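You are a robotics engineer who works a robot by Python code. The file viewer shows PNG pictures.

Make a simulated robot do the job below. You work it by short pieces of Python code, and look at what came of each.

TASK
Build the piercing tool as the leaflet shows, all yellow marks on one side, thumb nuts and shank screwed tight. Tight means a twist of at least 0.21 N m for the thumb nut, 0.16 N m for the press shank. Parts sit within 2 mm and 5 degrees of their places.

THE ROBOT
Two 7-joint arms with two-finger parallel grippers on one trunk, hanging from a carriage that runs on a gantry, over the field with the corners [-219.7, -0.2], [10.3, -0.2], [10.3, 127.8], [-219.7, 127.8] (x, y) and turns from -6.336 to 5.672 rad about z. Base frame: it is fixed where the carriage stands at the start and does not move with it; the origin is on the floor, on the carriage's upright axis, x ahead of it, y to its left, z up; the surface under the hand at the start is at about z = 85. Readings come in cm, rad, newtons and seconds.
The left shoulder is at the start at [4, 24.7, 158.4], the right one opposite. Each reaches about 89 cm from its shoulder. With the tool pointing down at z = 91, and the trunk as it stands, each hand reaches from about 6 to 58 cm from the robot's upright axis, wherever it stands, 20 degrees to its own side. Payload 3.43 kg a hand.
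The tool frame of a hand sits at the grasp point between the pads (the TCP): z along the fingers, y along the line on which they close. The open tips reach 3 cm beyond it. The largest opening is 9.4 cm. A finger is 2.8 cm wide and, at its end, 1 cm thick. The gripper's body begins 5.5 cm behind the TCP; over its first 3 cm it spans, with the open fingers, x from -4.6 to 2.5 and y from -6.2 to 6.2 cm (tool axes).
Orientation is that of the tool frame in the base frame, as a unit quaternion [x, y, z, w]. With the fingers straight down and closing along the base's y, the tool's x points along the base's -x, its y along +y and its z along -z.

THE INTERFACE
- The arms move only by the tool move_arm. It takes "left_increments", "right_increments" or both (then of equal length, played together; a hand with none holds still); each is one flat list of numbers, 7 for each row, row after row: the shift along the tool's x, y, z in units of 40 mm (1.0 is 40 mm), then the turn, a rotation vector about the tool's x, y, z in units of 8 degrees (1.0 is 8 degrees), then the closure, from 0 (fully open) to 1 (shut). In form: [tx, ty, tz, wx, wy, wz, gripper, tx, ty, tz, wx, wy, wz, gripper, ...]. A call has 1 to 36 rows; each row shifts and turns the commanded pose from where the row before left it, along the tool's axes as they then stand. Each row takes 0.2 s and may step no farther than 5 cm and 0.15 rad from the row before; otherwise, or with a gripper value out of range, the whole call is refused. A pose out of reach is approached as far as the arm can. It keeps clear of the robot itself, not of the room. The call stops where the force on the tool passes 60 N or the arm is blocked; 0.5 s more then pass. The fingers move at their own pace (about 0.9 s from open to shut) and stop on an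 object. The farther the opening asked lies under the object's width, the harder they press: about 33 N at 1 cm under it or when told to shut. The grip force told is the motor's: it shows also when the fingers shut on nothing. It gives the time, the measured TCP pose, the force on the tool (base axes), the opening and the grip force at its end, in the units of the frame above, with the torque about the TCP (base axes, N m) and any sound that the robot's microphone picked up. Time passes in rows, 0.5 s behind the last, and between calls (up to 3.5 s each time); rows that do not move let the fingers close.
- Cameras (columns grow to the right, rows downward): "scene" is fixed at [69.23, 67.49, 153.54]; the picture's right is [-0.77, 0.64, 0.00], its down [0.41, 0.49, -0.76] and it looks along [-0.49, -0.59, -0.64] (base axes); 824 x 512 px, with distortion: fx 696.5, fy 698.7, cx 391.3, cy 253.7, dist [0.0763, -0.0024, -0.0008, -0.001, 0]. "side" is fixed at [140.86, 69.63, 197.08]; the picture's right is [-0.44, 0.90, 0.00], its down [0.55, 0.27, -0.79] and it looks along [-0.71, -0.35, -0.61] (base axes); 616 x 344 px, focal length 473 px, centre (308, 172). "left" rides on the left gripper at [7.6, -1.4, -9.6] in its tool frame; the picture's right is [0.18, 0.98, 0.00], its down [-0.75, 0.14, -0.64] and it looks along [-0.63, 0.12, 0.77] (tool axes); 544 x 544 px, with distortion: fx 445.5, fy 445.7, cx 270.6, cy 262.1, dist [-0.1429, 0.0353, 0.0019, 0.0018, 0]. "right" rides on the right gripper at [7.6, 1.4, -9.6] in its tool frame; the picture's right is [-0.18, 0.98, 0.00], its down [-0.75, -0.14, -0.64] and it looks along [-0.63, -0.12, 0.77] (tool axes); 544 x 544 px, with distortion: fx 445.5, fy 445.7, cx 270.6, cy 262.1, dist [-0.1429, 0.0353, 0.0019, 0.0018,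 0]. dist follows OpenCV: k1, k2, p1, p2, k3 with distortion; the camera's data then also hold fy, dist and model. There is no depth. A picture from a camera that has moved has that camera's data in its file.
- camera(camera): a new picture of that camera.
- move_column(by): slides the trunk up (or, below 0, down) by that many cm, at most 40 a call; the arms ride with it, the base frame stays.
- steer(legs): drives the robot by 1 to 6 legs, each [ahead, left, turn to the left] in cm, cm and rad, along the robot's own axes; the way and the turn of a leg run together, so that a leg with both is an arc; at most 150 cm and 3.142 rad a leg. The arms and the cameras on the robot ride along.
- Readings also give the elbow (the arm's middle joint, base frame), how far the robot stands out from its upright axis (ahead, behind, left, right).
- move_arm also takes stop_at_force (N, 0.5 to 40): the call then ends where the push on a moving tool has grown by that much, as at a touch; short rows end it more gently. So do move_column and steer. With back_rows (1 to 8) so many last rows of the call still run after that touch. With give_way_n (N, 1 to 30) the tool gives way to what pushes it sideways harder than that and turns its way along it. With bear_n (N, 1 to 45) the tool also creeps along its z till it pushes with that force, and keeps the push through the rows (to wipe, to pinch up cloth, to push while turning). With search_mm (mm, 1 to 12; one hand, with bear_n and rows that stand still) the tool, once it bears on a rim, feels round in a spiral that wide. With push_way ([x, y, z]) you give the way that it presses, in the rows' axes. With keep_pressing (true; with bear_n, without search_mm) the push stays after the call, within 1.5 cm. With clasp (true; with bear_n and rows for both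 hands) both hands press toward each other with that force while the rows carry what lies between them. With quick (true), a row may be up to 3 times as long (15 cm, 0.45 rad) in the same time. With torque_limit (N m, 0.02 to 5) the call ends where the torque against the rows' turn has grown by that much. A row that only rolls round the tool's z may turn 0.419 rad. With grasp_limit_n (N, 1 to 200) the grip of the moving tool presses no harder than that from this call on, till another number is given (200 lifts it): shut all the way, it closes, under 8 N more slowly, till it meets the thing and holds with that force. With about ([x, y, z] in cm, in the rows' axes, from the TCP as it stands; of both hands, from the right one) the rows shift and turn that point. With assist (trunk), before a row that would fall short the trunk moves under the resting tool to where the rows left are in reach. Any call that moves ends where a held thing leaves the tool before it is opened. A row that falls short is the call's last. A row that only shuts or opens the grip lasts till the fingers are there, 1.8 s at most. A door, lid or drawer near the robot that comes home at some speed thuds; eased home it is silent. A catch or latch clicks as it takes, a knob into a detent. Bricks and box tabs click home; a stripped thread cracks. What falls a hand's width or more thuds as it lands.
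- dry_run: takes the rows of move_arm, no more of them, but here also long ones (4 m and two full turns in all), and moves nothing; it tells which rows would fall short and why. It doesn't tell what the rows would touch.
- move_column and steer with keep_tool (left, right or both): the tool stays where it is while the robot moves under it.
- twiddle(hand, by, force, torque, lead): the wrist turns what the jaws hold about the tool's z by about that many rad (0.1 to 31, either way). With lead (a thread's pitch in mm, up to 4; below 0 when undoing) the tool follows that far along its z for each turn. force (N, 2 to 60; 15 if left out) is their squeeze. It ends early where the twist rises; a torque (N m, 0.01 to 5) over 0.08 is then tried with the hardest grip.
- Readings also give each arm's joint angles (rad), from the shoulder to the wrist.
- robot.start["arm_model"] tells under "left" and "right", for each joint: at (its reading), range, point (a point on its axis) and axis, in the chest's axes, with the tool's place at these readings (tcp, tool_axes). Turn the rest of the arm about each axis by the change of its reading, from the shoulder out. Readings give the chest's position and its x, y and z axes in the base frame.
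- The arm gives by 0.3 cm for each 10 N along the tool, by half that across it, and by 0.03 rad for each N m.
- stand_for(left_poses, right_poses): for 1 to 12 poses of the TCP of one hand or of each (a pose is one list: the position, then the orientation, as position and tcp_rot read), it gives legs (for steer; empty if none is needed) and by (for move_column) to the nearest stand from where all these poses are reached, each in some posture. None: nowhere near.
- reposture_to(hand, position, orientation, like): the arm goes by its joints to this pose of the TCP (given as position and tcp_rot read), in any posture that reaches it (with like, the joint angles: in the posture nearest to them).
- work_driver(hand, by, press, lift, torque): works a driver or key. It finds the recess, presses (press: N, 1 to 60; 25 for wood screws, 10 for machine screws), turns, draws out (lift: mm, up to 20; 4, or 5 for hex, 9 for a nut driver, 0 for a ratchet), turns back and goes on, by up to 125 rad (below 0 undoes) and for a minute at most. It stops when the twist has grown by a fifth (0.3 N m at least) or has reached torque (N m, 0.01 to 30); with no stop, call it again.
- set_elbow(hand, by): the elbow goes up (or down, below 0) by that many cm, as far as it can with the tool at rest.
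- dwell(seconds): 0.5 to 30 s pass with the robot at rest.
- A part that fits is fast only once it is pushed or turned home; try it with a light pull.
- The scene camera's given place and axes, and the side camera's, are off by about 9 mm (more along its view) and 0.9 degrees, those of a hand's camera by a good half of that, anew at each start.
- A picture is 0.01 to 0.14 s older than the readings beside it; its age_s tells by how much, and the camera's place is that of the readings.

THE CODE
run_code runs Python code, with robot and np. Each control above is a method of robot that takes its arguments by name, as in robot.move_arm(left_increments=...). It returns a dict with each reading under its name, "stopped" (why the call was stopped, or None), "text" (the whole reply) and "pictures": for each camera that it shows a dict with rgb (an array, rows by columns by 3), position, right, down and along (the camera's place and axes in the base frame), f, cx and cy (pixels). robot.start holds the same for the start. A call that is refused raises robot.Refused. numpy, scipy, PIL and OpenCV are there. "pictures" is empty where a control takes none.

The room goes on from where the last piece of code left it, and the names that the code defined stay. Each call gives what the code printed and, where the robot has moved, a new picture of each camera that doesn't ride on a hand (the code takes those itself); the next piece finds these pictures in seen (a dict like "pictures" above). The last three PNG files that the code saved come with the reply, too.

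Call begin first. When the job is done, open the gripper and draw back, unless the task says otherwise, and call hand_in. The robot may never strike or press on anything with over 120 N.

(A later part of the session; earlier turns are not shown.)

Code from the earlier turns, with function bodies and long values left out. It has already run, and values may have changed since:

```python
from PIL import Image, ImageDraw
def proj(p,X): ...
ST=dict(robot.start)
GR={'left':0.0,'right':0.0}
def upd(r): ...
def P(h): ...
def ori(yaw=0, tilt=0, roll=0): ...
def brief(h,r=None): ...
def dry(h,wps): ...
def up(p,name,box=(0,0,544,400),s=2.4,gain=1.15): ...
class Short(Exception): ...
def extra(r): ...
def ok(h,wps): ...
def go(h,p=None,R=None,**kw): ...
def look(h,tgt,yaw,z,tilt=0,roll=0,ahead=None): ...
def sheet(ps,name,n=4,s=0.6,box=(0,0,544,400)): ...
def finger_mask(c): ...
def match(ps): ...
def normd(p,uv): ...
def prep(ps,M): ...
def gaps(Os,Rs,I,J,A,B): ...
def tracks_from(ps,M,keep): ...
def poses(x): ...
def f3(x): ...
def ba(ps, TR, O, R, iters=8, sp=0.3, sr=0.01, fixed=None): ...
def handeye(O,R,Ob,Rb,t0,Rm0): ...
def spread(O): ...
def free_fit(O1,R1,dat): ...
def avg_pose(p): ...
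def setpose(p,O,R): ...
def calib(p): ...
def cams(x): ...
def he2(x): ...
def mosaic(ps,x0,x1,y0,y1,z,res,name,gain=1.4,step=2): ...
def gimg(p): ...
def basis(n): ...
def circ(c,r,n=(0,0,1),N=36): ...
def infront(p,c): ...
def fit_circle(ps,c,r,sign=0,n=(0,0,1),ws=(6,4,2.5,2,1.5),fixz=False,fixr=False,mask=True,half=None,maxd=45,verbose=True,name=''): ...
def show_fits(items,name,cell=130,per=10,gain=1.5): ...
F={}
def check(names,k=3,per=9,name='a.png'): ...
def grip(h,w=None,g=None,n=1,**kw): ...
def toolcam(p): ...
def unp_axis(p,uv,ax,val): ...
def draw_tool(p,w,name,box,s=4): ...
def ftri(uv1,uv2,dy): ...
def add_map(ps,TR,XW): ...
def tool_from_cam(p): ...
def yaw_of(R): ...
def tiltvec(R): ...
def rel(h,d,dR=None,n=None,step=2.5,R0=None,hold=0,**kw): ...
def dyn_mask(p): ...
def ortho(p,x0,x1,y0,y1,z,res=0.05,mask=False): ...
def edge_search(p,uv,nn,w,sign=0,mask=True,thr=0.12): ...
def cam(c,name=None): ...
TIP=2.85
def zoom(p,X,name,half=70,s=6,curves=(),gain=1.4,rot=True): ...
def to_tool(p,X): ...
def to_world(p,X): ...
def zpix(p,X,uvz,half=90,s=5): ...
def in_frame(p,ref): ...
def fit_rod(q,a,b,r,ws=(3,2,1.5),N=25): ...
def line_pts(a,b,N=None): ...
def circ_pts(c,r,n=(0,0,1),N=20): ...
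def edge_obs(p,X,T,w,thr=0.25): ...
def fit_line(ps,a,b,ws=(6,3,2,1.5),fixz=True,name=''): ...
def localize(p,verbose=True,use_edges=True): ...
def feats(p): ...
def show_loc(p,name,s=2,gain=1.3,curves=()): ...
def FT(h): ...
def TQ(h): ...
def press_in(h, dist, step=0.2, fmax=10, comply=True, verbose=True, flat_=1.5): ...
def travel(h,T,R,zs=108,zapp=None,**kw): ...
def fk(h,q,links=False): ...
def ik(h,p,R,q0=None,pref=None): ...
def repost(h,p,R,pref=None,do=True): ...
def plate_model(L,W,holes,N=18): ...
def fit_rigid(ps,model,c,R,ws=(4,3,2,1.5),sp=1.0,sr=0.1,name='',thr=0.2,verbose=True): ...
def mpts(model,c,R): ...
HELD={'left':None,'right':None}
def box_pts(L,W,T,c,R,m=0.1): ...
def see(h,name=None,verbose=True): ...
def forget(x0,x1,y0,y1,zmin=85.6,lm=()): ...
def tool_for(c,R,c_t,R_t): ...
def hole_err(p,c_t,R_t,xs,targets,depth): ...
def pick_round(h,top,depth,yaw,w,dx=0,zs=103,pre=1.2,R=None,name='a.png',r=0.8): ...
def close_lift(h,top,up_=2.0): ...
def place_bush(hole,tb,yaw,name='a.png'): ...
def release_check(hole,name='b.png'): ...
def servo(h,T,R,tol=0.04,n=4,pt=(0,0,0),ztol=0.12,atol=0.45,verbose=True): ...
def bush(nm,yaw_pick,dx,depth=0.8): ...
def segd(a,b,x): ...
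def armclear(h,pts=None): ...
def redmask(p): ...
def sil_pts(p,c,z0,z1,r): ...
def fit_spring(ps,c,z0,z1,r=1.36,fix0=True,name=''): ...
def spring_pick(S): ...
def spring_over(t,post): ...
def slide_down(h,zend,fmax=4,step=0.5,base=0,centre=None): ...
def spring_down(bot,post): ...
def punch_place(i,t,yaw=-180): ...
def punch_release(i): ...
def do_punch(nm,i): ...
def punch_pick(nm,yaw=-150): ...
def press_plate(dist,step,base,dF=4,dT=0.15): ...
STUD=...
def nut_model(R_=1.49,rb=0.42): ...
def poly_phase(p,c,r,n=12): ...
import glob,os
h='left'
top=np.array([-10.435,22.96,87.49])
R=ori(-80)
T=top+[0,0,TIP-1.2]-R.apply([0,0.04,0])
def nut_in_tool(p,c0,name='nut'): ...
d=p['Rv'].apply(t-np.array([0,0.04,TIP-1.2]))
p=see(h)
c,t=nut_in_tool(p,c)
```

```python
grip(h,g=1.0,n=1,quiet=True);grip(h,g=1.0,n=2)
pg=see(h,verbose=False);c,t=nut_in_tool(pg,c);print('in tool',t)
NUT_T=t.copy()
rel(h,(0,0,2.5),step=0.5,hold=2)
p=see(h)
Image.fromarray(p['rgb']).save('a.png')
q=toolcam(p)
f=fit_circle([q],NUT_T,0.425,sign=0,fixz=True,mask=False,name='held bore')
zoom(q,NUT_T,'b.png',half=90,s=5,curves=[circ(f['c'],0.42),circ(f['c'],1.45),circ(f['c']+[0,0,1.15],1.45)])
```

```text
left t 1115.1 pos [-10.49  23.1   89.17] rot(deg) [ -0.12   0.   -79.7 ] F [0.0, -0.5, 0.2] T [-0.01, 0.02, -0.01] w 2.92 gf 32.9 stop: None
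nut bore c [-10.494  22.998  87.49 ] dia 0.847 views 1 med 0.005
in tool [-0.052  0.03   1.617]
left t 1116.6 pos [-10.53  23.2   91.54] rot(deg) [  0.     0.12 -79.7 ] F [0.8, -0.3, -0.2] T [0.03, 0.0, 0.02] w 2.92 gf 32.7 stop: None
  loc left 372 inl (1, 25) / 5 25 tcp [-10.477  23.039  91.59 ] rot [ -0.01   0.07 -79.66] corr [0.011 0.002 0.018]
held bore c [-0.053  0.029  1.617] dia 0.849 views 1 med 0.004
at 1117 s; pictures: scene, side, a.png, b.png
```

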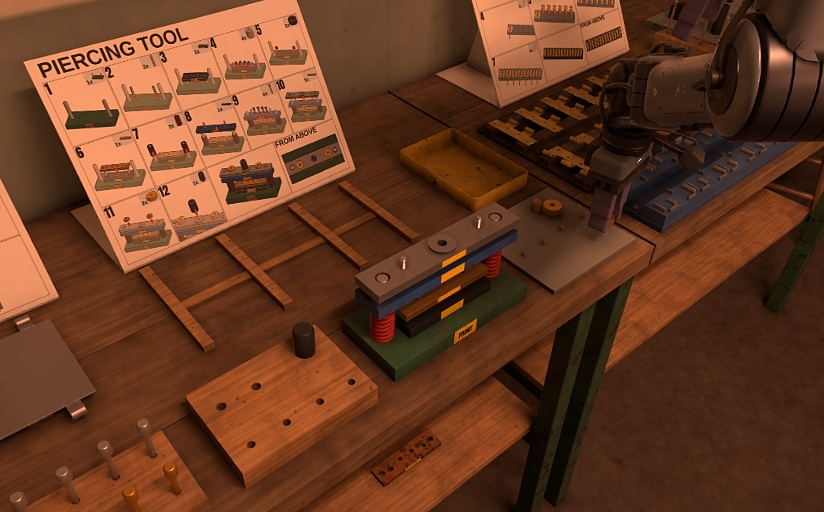

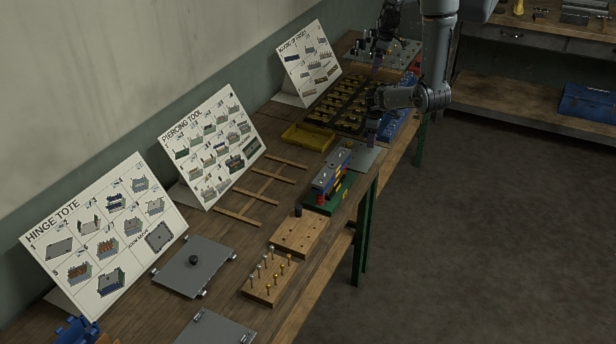

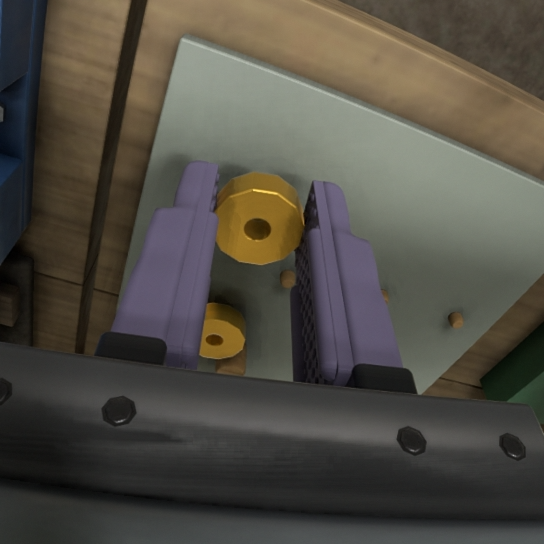

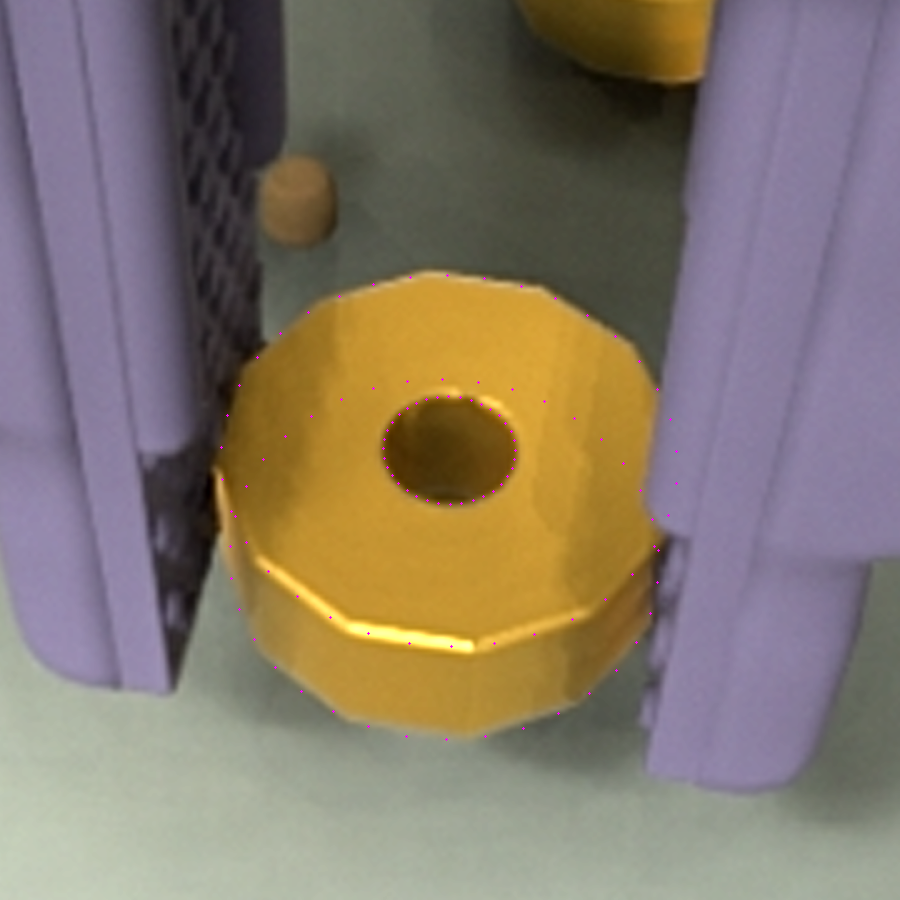

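```python
HELD[h]=np.vstack([circ(NUT_T,1.7),circ(NUT_T+[0,0,1.6],1.7)])
go(h,(-10.5,22,105.5),ori(-90),step=2)
r=upd(robot.steer(legs=[[0,14,0]]));extra(r);print(r['stopped'])
brief('left');brief('right')
print({k:ST[k] for k in ST if 'joint' in k or 'elbow' in k or 'chest' in k or 'base' in k or 'carr' in k})
print(ok('right',[((-14,24,106),ori(-30,25)),((-3,26,103),ori(-20,40))]))
```

```text
left t 1118.6 pos [-10.6   22.11 105.73] rot(deg) [ -0.25   0.   -90.16] F [-0.1, 0.0, -1.7] T [-0.01, -0.02, 0.0] w 2.92 gf 32.5 stop: None
None
left t 1119.8 pos [  3.67  21.96 105.68] rot(deg) [ -0.25   0.   -90.16] F [0.8, 0.0, 0.6] T [0.01, 0.03, 0.02] w 2.92 gf 33.2 stop: None
right t 1119.8 pos [-26.92  12.94 109.89] rot(deg) [ -6.61  -8.23 -80.02] F [-0.4, 0.2, 0.7] T [-0.03, 0.05, -0.02] w 9.38 gf 0.0 stop: None
{'left_joint angles': [-0.211, 0.197, -0.745, 1.859, 0.038, -1.566, 0.723], 'left_elbow': [28.82, 48.28, 127.95], 'right_joint angles': [0.12, 0.824, -0.588, 1.932, -1.255, -0.887, 1.82], 'right_elbow': [-49.03, 38.04, 137.27], 'chest position': [-0.59, 47.55, 161.28], 'chest axes': [[-0.0007, -1.0, 0.0], [1.0, -0.0007, 0.0018], [-0.0018, 0.0, 1.0]], "right joints allow a turn about the tool's z of": [1.396, -5.061], "left joints allow a turn about the tool's z of": [4.887, -3.316]}
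True
at 1120 s; pictures: scene, side
```

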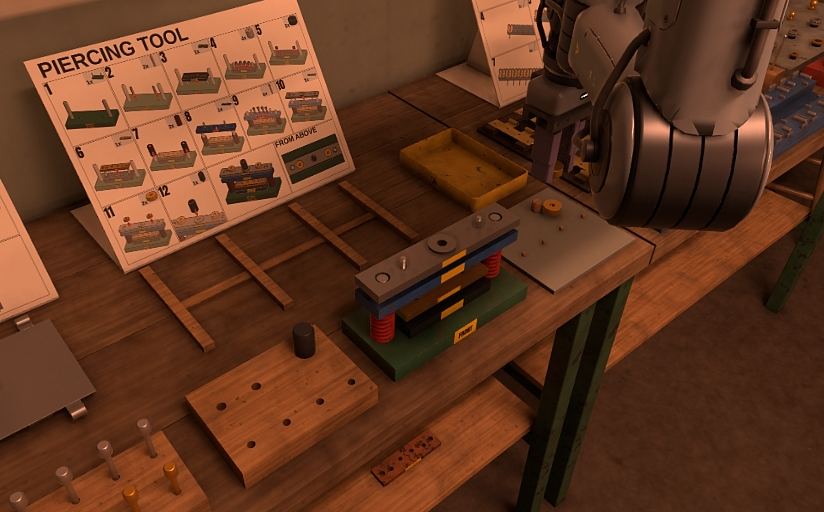

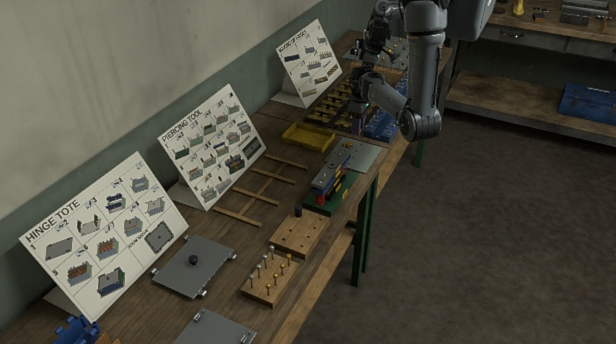

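```python
go(h,(13.46,21.5,105.5),ori(-90),step=2)
go('right',(-16,24,106),ori(-30,25),quiet=True)
go('right',(-6,26,101),ori(-20,45))
p=see('left','a.png')
f=fit_circle([p],STUD[0],0.38,fixz=True,name='stud0 top')
pr=see('right','b.png')
zoom(pr,[13.46,20.5,101],'c.png',half=110,s=4,rot=False)
```

```text
left t 1121.2 pos [ 13.39  21.36 105.52] rot(deg) [ -0.25   0.   -90.32] F [-0.2, 0.1, -0.5] T [-0.01, -0.01, 0.0] w 2.92 gf 33.1 stop: None
right t 1124.7 pos [ -5.97  26.01 101.06] rot(deg) [ -7.68 -44.33 -19.03] F [-0.4, 0.2, 0.2] T [0.01, 0.02, 0.0] w 9.38 gf 0.0 stop: None
  loc left 373 inl (39, 208) / 61 233 tcp [ 13.341  21.454 105.38 ] rot [ -0.21   0.22 -90.19] corr [ 0.004  0.092 -0.071]
stud0 top c [13.469 18.996 98.761] dia 1.770 views 1 med 0.008
  loc right 374 inl (8, 287) / 43 349 tcp [ -5.923  25.974 100.993] rot [-15.24 -42.04 -20.11] corr [ 0.036 -0.025  0.035]
at 1125 s; pictures: scene, side, a.png, b.png, c.png
```

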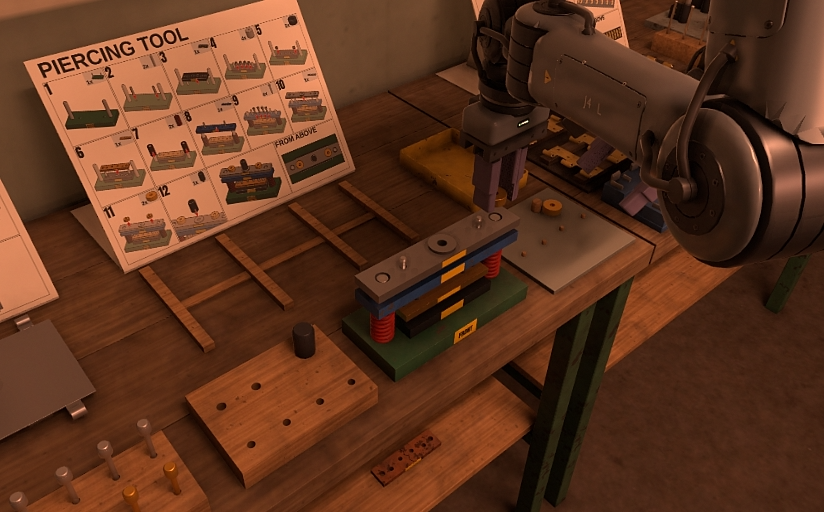

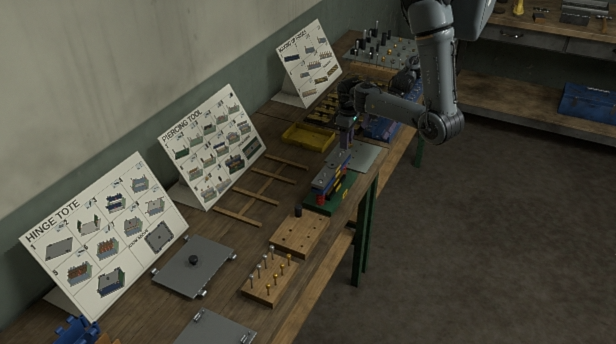

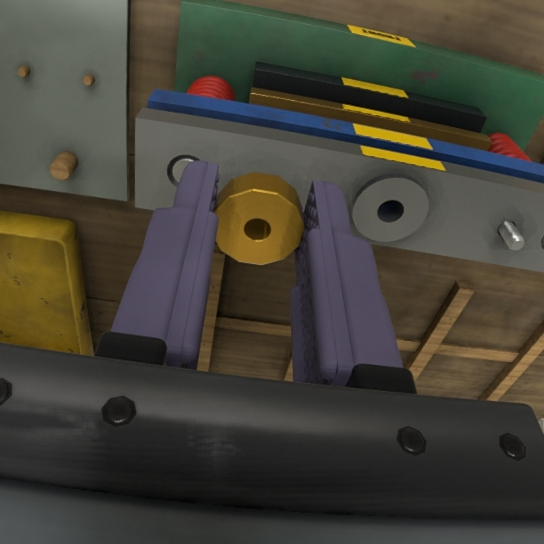

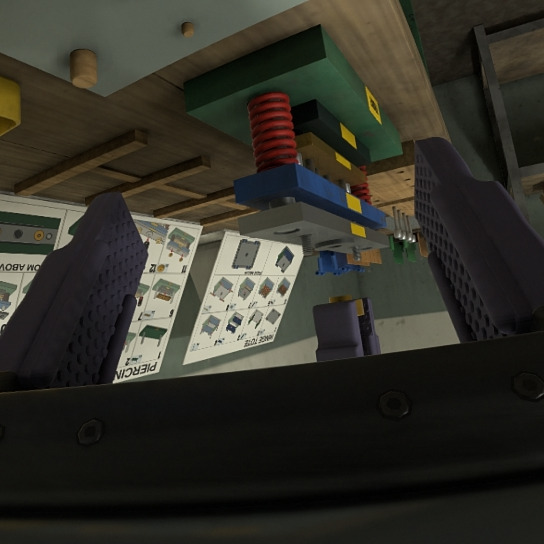

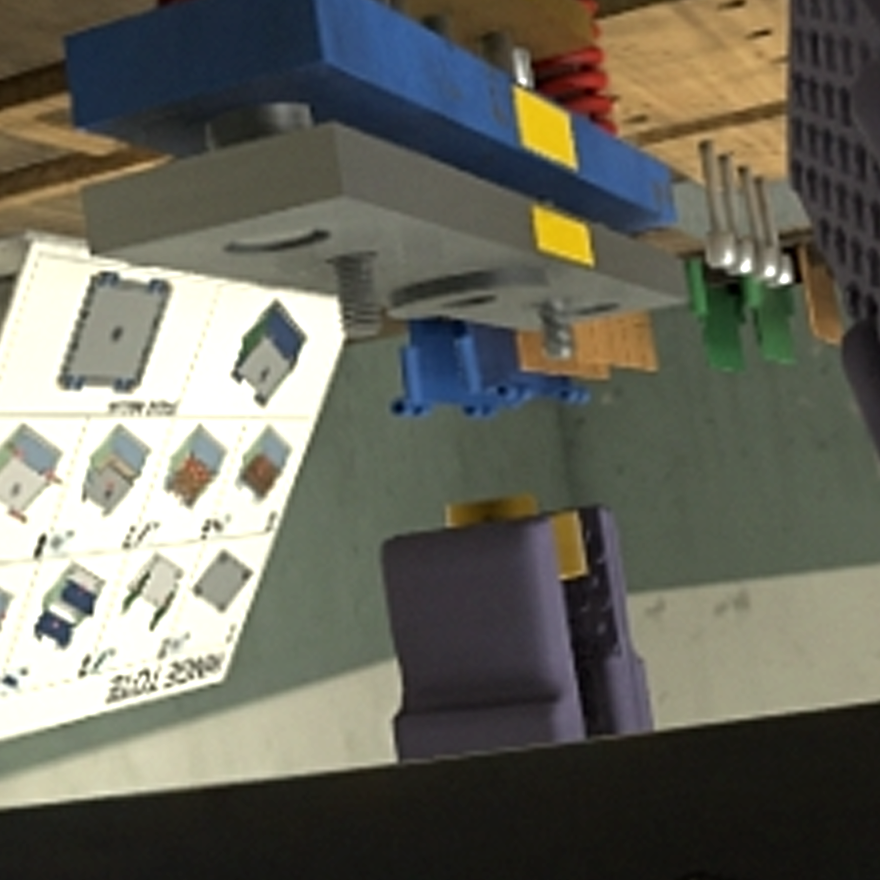

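```python
from scipy.ndimage import map_coordinates
S0=np.array([13.46,19.32,98.8])
zoom(pr,S0-[0,0,0.7],'a.png',half=25,s=18,curves=[circ(S0,0.4),circ(S0-[0,0,1.385],0.4)],gain=1.8)
dv=pr['position']-S0;dv[2]=0;dv/=np.linalg.norm(dv);sv=np.array([-dv[1],dv[0],0])
zs=np.arange(97.5,98.75,0.01)
g=pr['rgb'].astype(float).mean(2)
for off in (-0.25,-0.1,0,0.1,0.25):
    X=S0[None]*[1,1,0]+dv*np.sqrt(0.16-off**2)+sv*off+zs[:,None]*[0,0,1]
    uv=proj(pr,X);v=map_coordinates(g,[uv[:,1],uv[:,0]],order=3);v-=np.polyval(np.polyfit(zs-98,v,3),zs-98)
    ps_=np.arange(0.09,0.3,0.002);A=[abs((v*np.hanning(len(v))*np.exp(2j*np.pi*zs/q)).sum()) for q in ps_]
    print(off,ps_[np.argmax(A)],max(A))
nb=to_world(p,NUT_T+[0,0,1.59])
zoom(pr,nb,'b.png',half=40,s=11,curves=[circ(nb,0.8),circ(nb+[0,0,0.42],1.45)],gain=1.8)
print(nb)
```

```text
-0.25 0.1980000000000001 73.62243833400629
-0.1 0.14600000000000005 79.06055946495482
0 0.1960000000000001 43.08721760762727
0.1 0.1920000000000001 58.74158587646059
0.25 0.14800000000000005 131.64291668288635
[ 13.358  21.39  102.173]
at 1125 s; pictures: a.png, b.png
```

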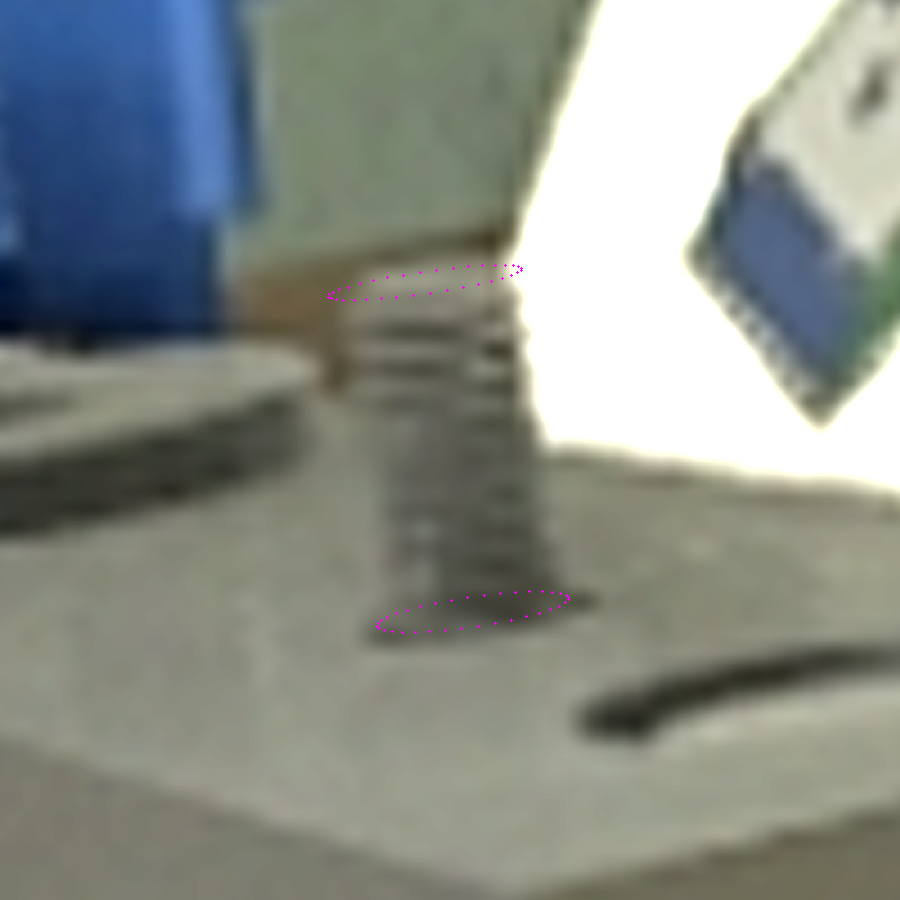

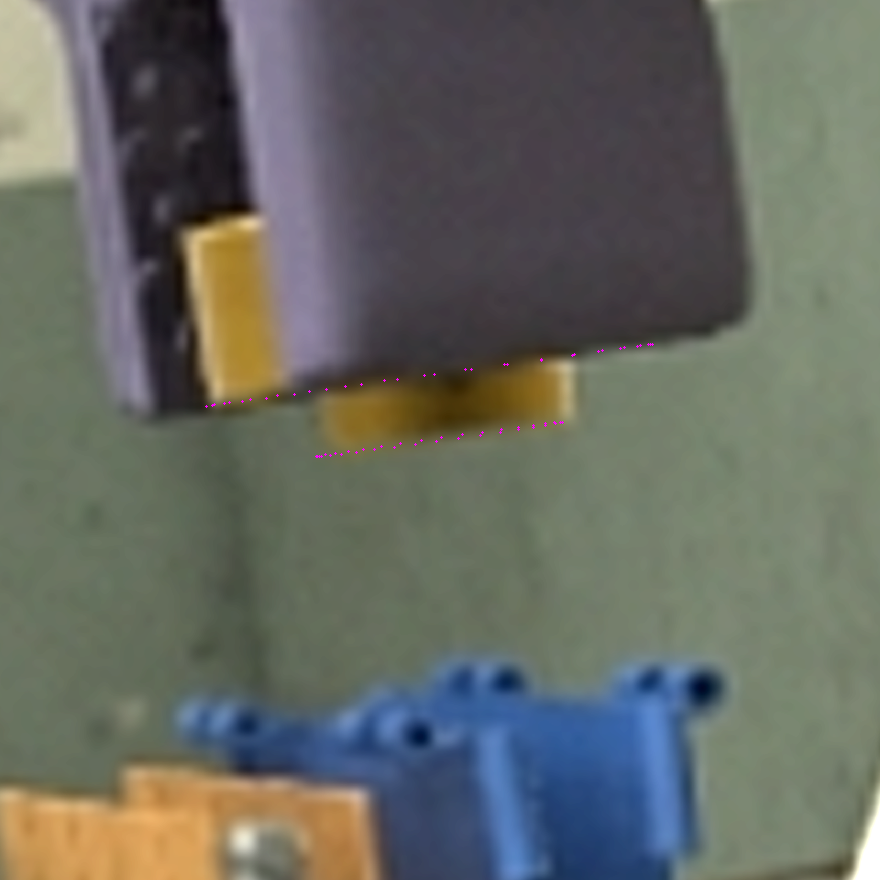

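```python
NB=NUT_T+[0,0,1.59]
R=ori(-90)
p=see(h,verbose=False)
rel(h,np.array([13.47,19.32,100.0])-to_world(p,NB),R*p['Rv'].inv(),step=1.0,stop_at_force=4,R0=p['Rv'])
p=servo(h,[13.47,19.32,99.15],R,pt=NB,tol=0.03,ztol=0.08,atol=0.35,n=5)
Image.fromarray(p['rgb']).save('a.png')
pr=see('right')
nb=to_world(p,NB);print(nb)
zoom(pr,S0,'b.png',half=40,s=11,curves=[circ(nb,0.8),circ(S0,0.4)],gain=1.8)
brief(h)
```

```text
left t 1126.4 pos [ 13.39  19.44 103.59] rot(deg) [  0.25   0.   -90.16] F [-0.6, -0.1, -0.8] T [-0.01, -0.03, -0.01] w 2.92 gf 33.0 stop: None
  servo err [ 0.081 -0.116 -1.029] ang [-0.2   0.1   0.16] inl (28, 153)
  servo err [ 0.034  0.056 -0.061] ang [-0.18  0.11  0.16] inl (29, 115)
  servo err [0.009 0.039 0.075] ang [-0.16  0.11  0.18] inl (26, 119)
  servo err [-0.002 -0.047  0.033] ang [-0.17  0.12  0.17] inl (28, 126)
  servo err [ 0.002 -0.059  0.034] ang [-0.17  0.09  0.19] inl (24, 127)
  servo err [-0.009  0.078  0.041] ang [-0.15  0.07  0.19] inl (27, 122)
  loc right 382 inl (4, 287) / 31 349 tcp [ -5.945  25.906 100.988] rot [-15.17 -42.02 -20.15] corr [ 0.105 -0.038  0.107]
[13.479 19.242 99.109]
left t 1128.8 pos [ 13.45  19.47 102.31] rot(deg) [  0.25   0.   -90.16] F [-0.3, -0.2, 0.1] T [-0.04, 0.01, -0.01] w 2.92 gf 32.7 stop: None
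at 1129 s; pictures: scene, side, a.png, b.png
```

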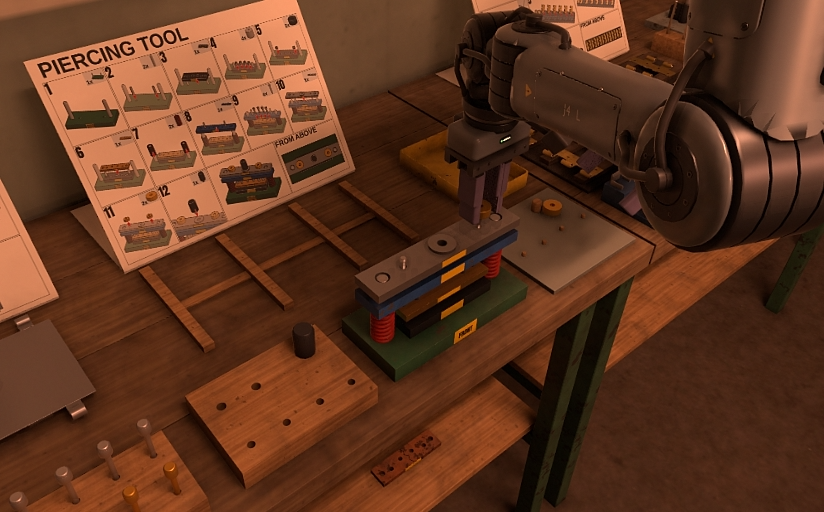

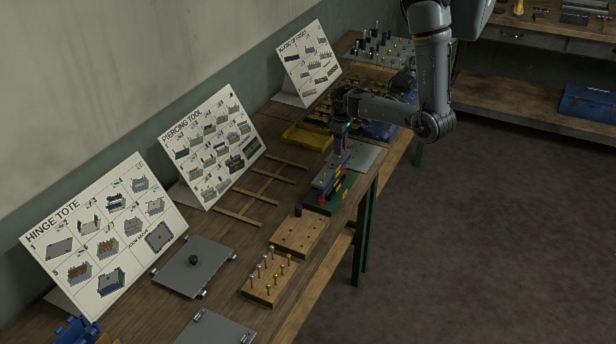

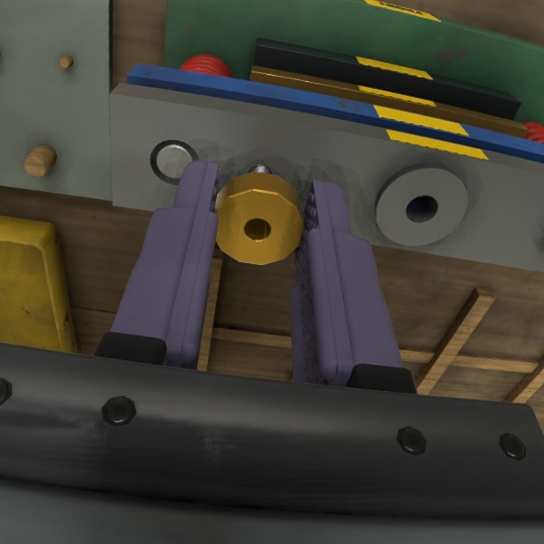

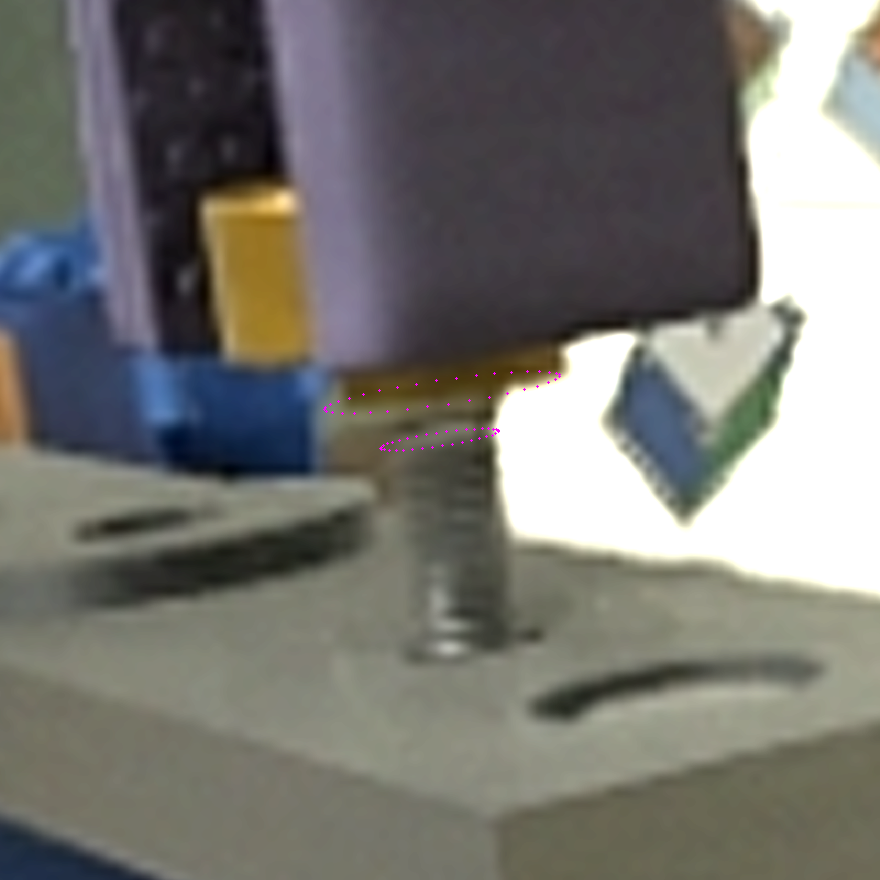

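```python
def nudge(h,T,pt,tol=0.025,n=8,stepmax=0.03):
    for i in range(n):
        p=see(h,verbose=False);e=(np.array(T)-to_world(p,pt))[:2]
        print('  e',e.round(3))
        if np.abs(e).max()<tol: break
        d=np.where(abs(e)<tol*0.7,0,np.clip(e*0.7,-stepmax,stepmax))
        rel(h,(d[0],d[1],0),quiet=True)
    return p
p=nudge(h,[13.47,19.32,0],NB)
for i in range(8):
    rel(h,(0,0,-0.1),hold=3,quiet=True)
    p=see(h,verbose=False);print(i,to_world(p,NB),'F',FT(h),'T',TQ(h))
    if FT(h)[2]>3: break
pr=see('right');nb=to_world(p,NB)
zoom(pr,S0,'b.png',half=40,s=11,curves=[circ(nb,0.8)],gain=1.8)
Image.fromarray(p['rgb']).save('a.png')
```

```text
e [-0.009  0.079]
  e [-0.001  0.075]
  e [-0.05  -0.004]
  e [-0.059 -0.009]
  e [-0.015 -0.053]
  e [-0.008 -0.035]
  e [-0.013 -0.029]
  e [0.046 0.084]
0 [13.516 19.312 98.988] F [ 1.  -0.3 -1. ] T [0.02 0.03 0.01]
1 [13.522 19.308 98.864] F [-0.4 -1.2  0.1] T [-0.01  0.01  0.02]
2 [13.522 19.31  98.866] F [-0.9 -0.4 -1.4] T [0.01 0.02 0.03]
3 [13.512 19.319 98.752] F [-0.1 -0.8 -1. ] T [0.03 0.01 0.03]
4 [13.509 19.331 98.62 ] F [ 0.   0.3 -0.2] T [0.01 0.03 0.  ]
5 [13.415 19.317 98.493] F [ 0.3  0.2 -1.7] T [ 0.02 -0.03  0.  ]
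6 [13.466 19.284 98.447] F [ 0.2 -0.1 -0.6] T [ 0.01 -0.05  0.03]
7 [13.446 19.302 98.319] F [-0.2  0.7 -1.3] T [-0.01 -0.01 -0.05]
  loc right 399 inl (6, 277) / 47 341 tcp [ -5.946  25.911 100.977] rot [-15.2  -42.04 -20.15] corr [ 0.105 -0.053  0.096]
at 1140 s; pictures: scene, side, b.png, a.png
```

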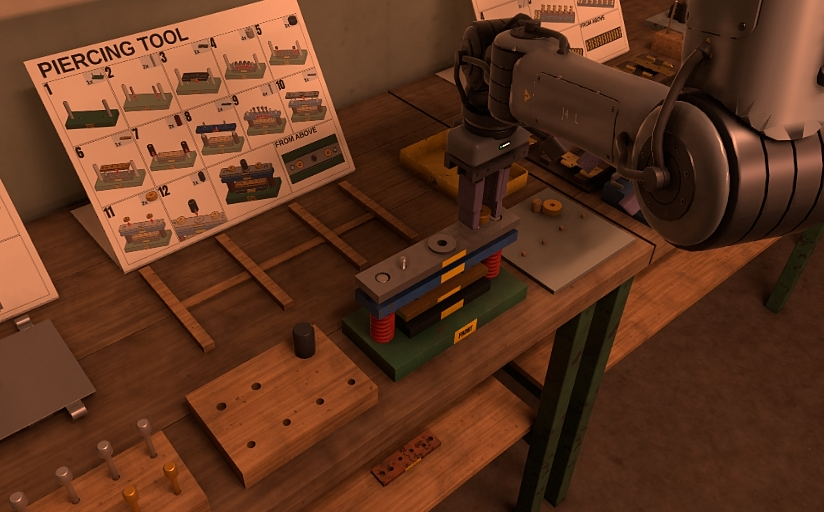

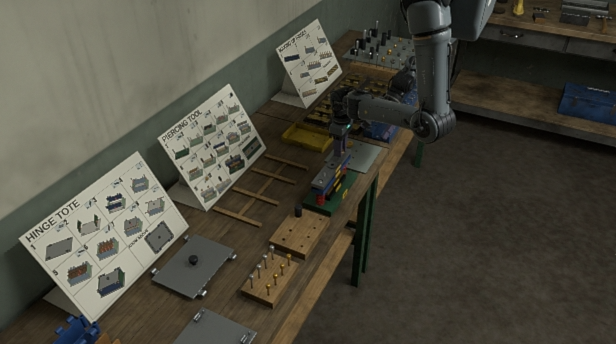

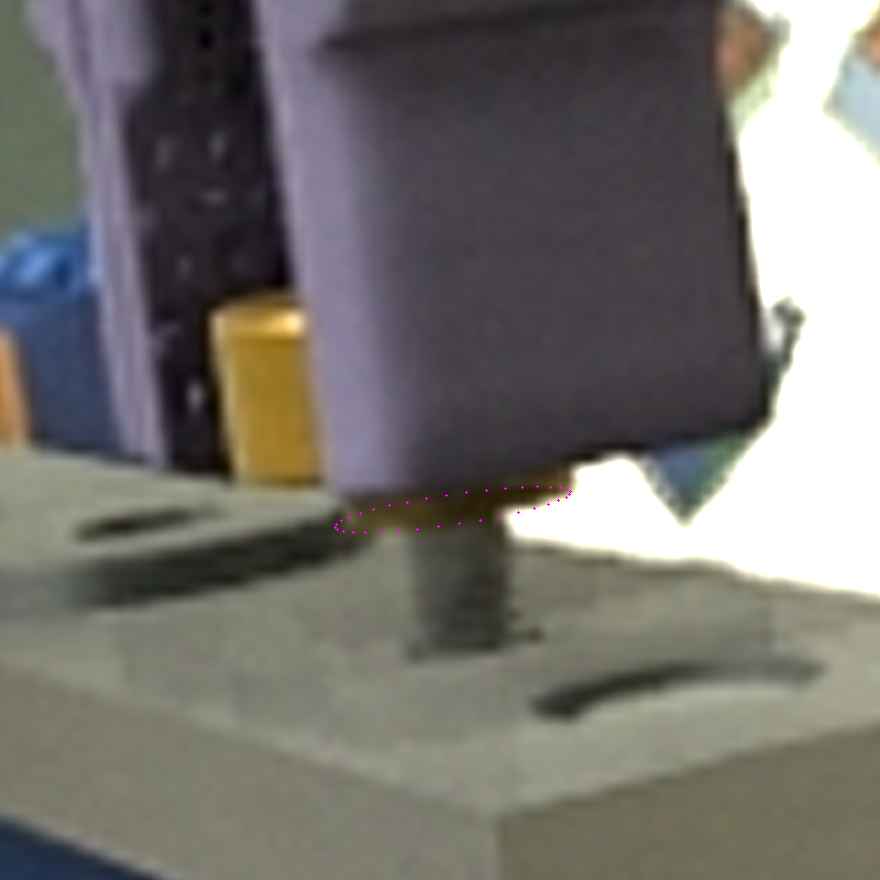

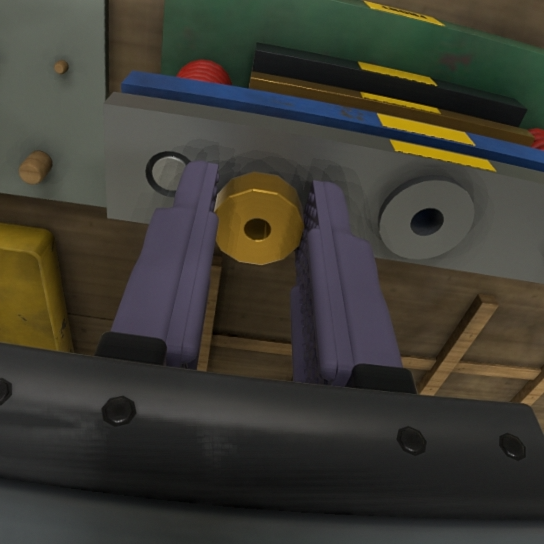

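```python
for i in range(8):
    rel(h,(0,0,-0.08),hold=4,quiet=True)
    p=see(h,verbose=False);print(i,to_world(p,NB),'F',FT(h),'T',TQ(h))
    if FT(h)[2]>2.5: break
pr=see('right');nb=to_world(p,NB)
zoom(pr,S0,'b.png',half=40,s=11,curves=[circ(nb,0.8)],gain=1.8)
q=toolcam(p);f=fit_circle([q],NUT_T,0.425,sign=0,fixz=True,mask=False,name='held bore')
brief(h)
```

```text
0 [13.448 19.304 98.315] F [-0.4 -0.5 -0.5] T [ 0.02 -0.03 -0.02]
1 [13.458 19.302 98.18 ] F [ 0.1 -0.3 -0.3] T [0.01 0.   0.01]
2 [13.451 19.34  98.054] F [0.  1.3 0.5] T [ 0.02 -0.04 -0.01]
3 [13.452 19.338 98.054] F [-0.3  1.4 -0.6] T [-0.01 -0.03 -0.01]
4 [13.456 19.371 97.878] F [-0.5  0.8 -1.6] T [ 0.    0.03 -0.02]
5 [13.459 19.37  97.879] F [-1.4  1.8  0. ] T [0.01 0.03 0.  ]
6 [13.461 19.356 97.874] F [-0.3  3.3  3.9] T [0.06 0.04 0.01]
  loc right 407 inl (5, 236) / 43 313 tcp [ -5.997  26.048 100.972] rot [-15.25 -42.02 -20.12] corr [0.146 0.004 0.073]
held bore c [-0.036  0.027  1.617] dia 0.843 views 1 med 0.003
left t 1147.3 pos [ 13.36  19.37 101.22] rot(deg) [  0.25   0.13 -90.24] F [-0.3, 3.3, 3.9] T [0.06, 0.04, 0.01] w 2.92 gf 33.3 stop: None
at 1147 s; pictures: scene, side, b.png
```

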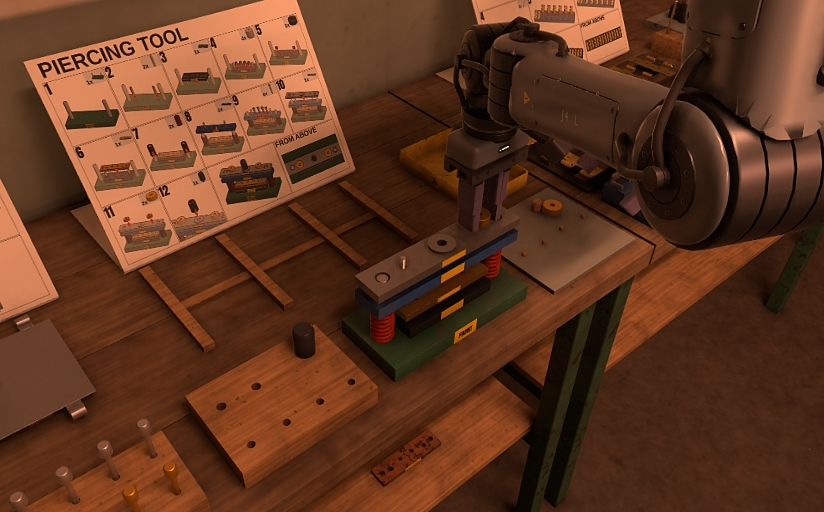

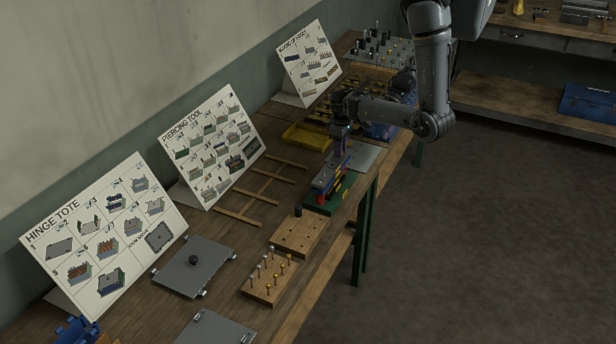

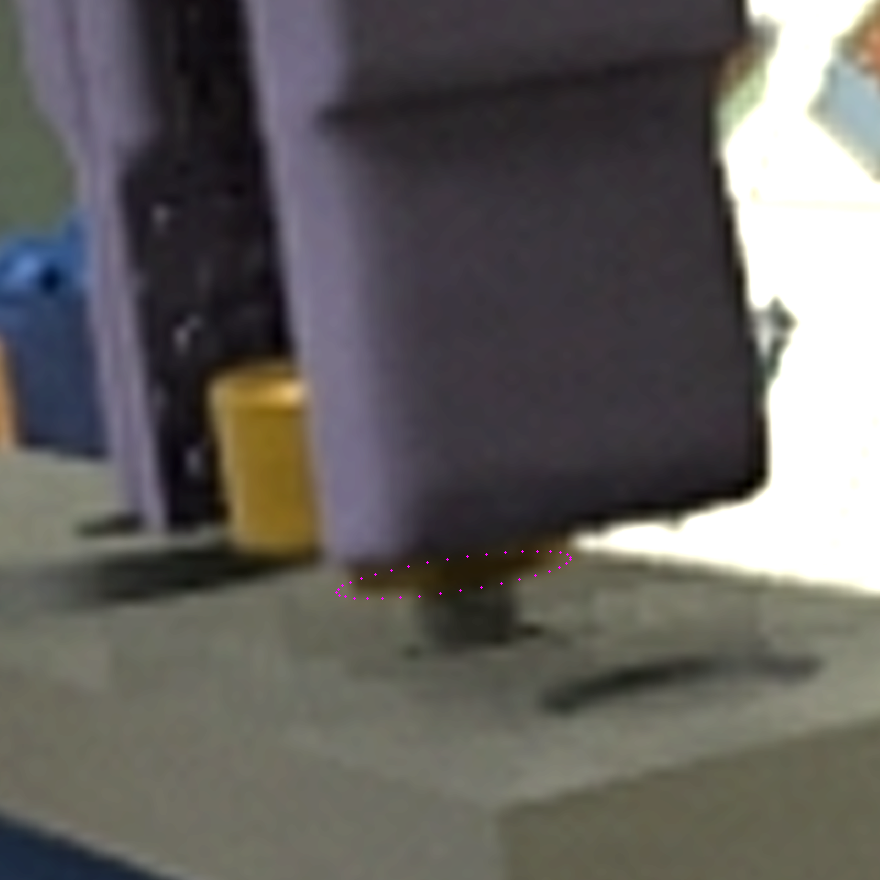

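```python
rel(h,(0,0.05,0),hold=4)
r=upd(robot.twiddle(hand='left',by=6.28,lead=1.5,force=15,torque=0.05))
print(r['text'])
```

```text
left t 1148.4 pos [ 13.36  19.41 101.22] rot(deg) [  0.13   0.13 -90.16] F [-1.3, 1.9, 3.0] T [0.01, 0.03, -0.04] w 2.92 gf 32.7 stop: None
t: 1168.1
left_position: [13.42, 19.3, 100.93]
left_tcp_rot: [0.709, -0.705, -0.002, -0.002]
left_ft_force: [0.0, 0.0, 0.2]
left_mean force: [0.08, -0.11, -0.12]
left_wrist_torque: [0.02, 0.03, -0.02]
left_grip_width: 4.53
left_gripper_force: 0.0
left_joint angles: [0.274, 0.548, -1.007, 1.669, -1.199, -1.005, -0.979]
left_elbow: [39.27, 33.34, 132.49]
right_position: [-6.14, 26.06, 100.95]
right_tcp_rot: [0.161, 0.911, -0.064, 0.375]
right_ft_force: [-0.1, -0.4, -0.5]
right_mean force: [0.1, 0.09, 0.0]
right_wrist_torque: [0.01, -0.01, 0.01]
right_grip_width: 9.38
right_gripper_force: 0.0
right_joint angles: [-0.134, 0.703, -1.014, 1.775, -0.227, -0.284, 0.175]
right_elbow: [-45.27, 45.9, 133.6]
trunk travel left (down, up): [-76.5, 1.6]
robot x, y, heading: [-0.96, 47.51, -1.569]
stands out: [38.6, 9.4, 48.3, 52.7]
chest position: [-0.69, 47.42, 161.24]
chest axes: [[-0.0007, -1.0, 0.0], [1.0, -0.0007, 0.0], [0.0, 0.0, 1.0]]
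fingers rolled: 6.283
strokes: 3
at 1168 s; pictures: scene, side
```

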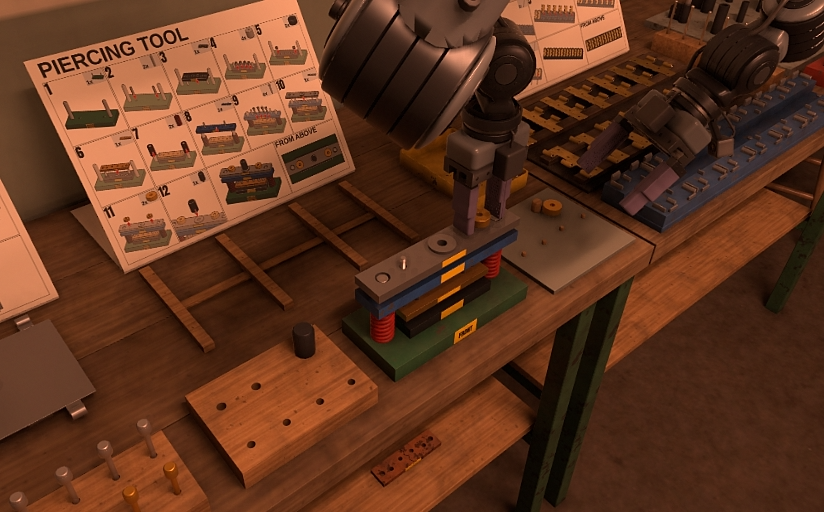

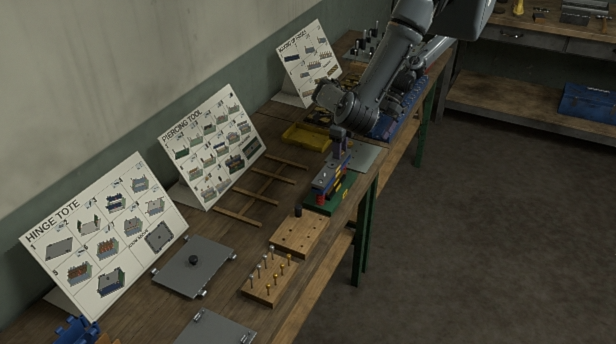

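```python
GR[h]=1-4.55/9.4
HELD[h]=None
p=see(h,'a.png');pr=see('right')
def nut_meas(p,xy,z0,name='nut'):
    # height of the nut's top from the bore's centre, taken to lie on the stud's axis
    f=fit_circle([p],[xy[0],xy[1],z0],0.425,sign=0,fixz=True,name=name+' bore',verbose=False)
    o=p['position'];d=f['c']-o;s=((np.array(xy)-o[:2])@d[:2])/(d[:2]@d[:2]);X=o+d*s
    print(name,'top',X,'dia',round(2*f['r']*s,3));return X
X=nut_meas(p,(13.46,19.34),99.3)
zoom(pr,S0,'b.png',half=40,s=11,curves=[circ(X-[0,0,1.59],0.8),circ(X,1.48)],gain=1.8)
zoom(p,X,'c.png',half=90,s=5,curves=[circ(X,0.42),circ(X,1.45)])
```

```text
loc left 408 inl (2, 115) / 6 131 tcp [ 13.488  19.323 101.003] rot [ 0.27 -0.09 90.41] corr [-0.019  0.005  0.033]
  loc right 409 inl (2, 241) / 35 310 tcp [ -6.008  25.991 100.993] rot [-15.22 -42.03 -20.11] corr [ 0.135 -0.013  0.083]
nut top [13.441 19.338 99.224] dia 0.927
at 1168 s; pictures: a.png, b.png, c.png
```

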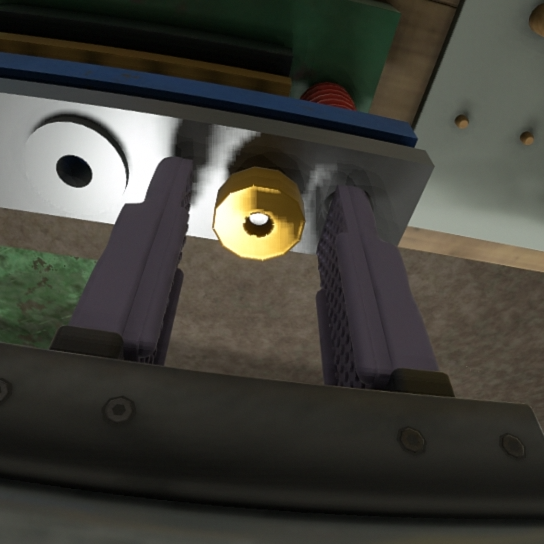

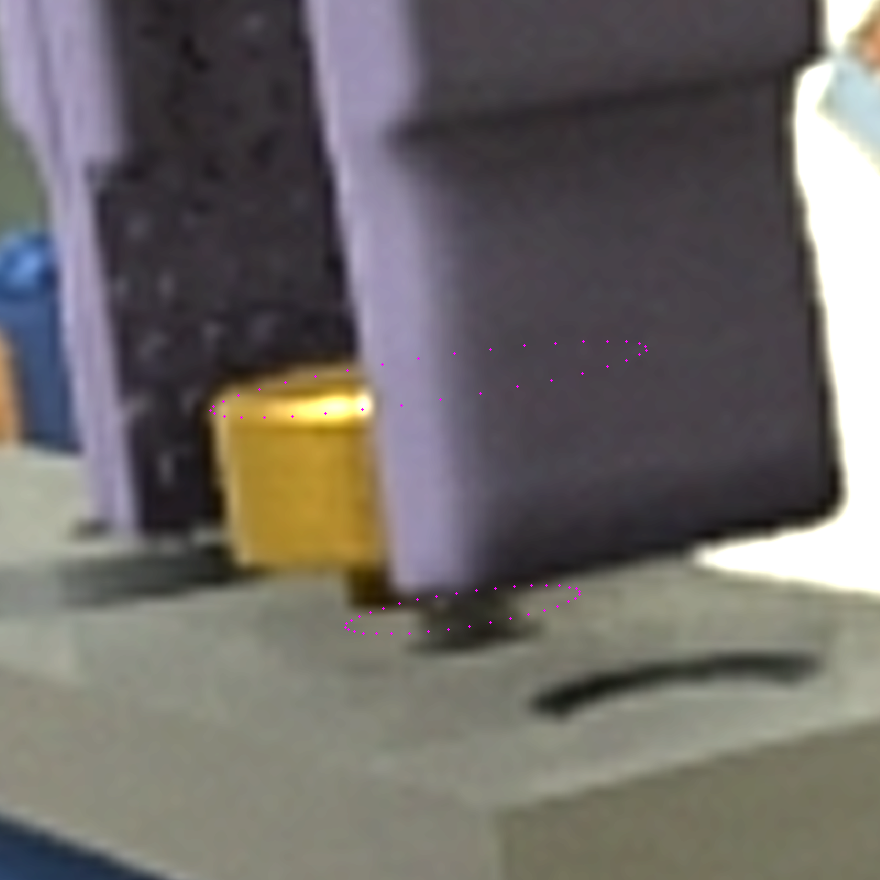

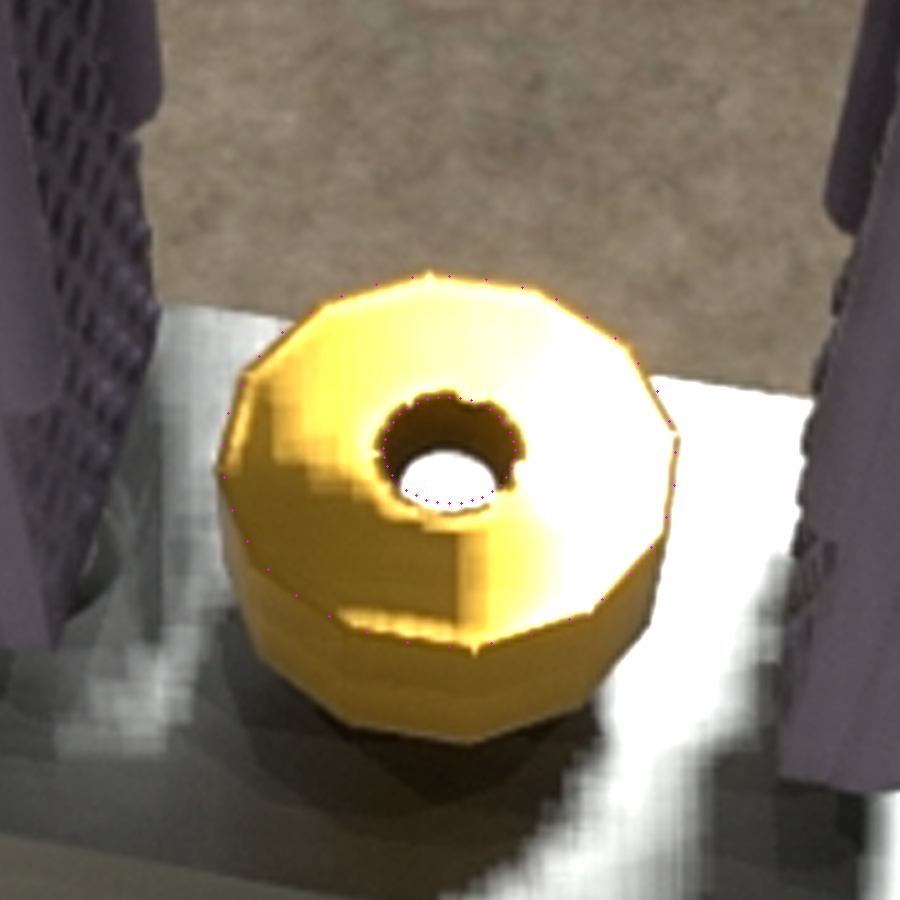

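```python
r=upd(robot.twiddle(hand='left',by=18,lead=1.5,force=15,torque=0.06))
def tw(r):
    t=r['text'].split('\n');print([l for l in t if not any(l.startswith(k) for k in ('right_','chest','stands','trunk','robot x','left_elbow'))])
tw(r)
GR[h]=1-ST['left_grip_width']/9.4
p=see(h,'a.png');pr=see('right')
X=nut_meas(p,(13.46,19.34),99.1)
zoom(pr,S0,'b.png',half=40,s=11,curves=[circ([13.46,19.34,97.415],0.8),circ([13.46,19.34,99.0],1.48)],gain=1.8)
```

```text
['t: 1237.0', 'left_position: [13.39, 19.21, 100.59]', 'left_tcp_rot: [0.352, 0.936, 0.006, -0.001]', 'left_ft_force: [-0.3, 0.1, 0.5]', 'left_mean force: [-0.13, -0.08, -0.08]', 'left_wrist_torque: [-0.01, 0.0, 0.01]', 'left_grip_width: 4.53', 'left_gripper_force: 0.1', 'left_joint angles: [0.918, 0.543, -1.916, 1.695, -0.923, -0.618, -2.819]', 'fingers rolled: 17.994', 'strokes: 7']
  loc left 410 inl (9, 103) / 16 140 tcp [ 13.494  19.192 100.555] rot [  0.66  -0.13 -41.19] corr [ 0.028 -0.018 -0.009]
  loc right 411 inl (5, 219) / 32 303 tcp [ -6.001  25.989 100.996] rot [-15.22 -42.02 -20.13] corr [ 0.137 -0.015  0.08 ]
nut top [13.432 19.297 99.013] dia 0.757
at 1237 s; pictures: scene, side, a.png, b.png
```

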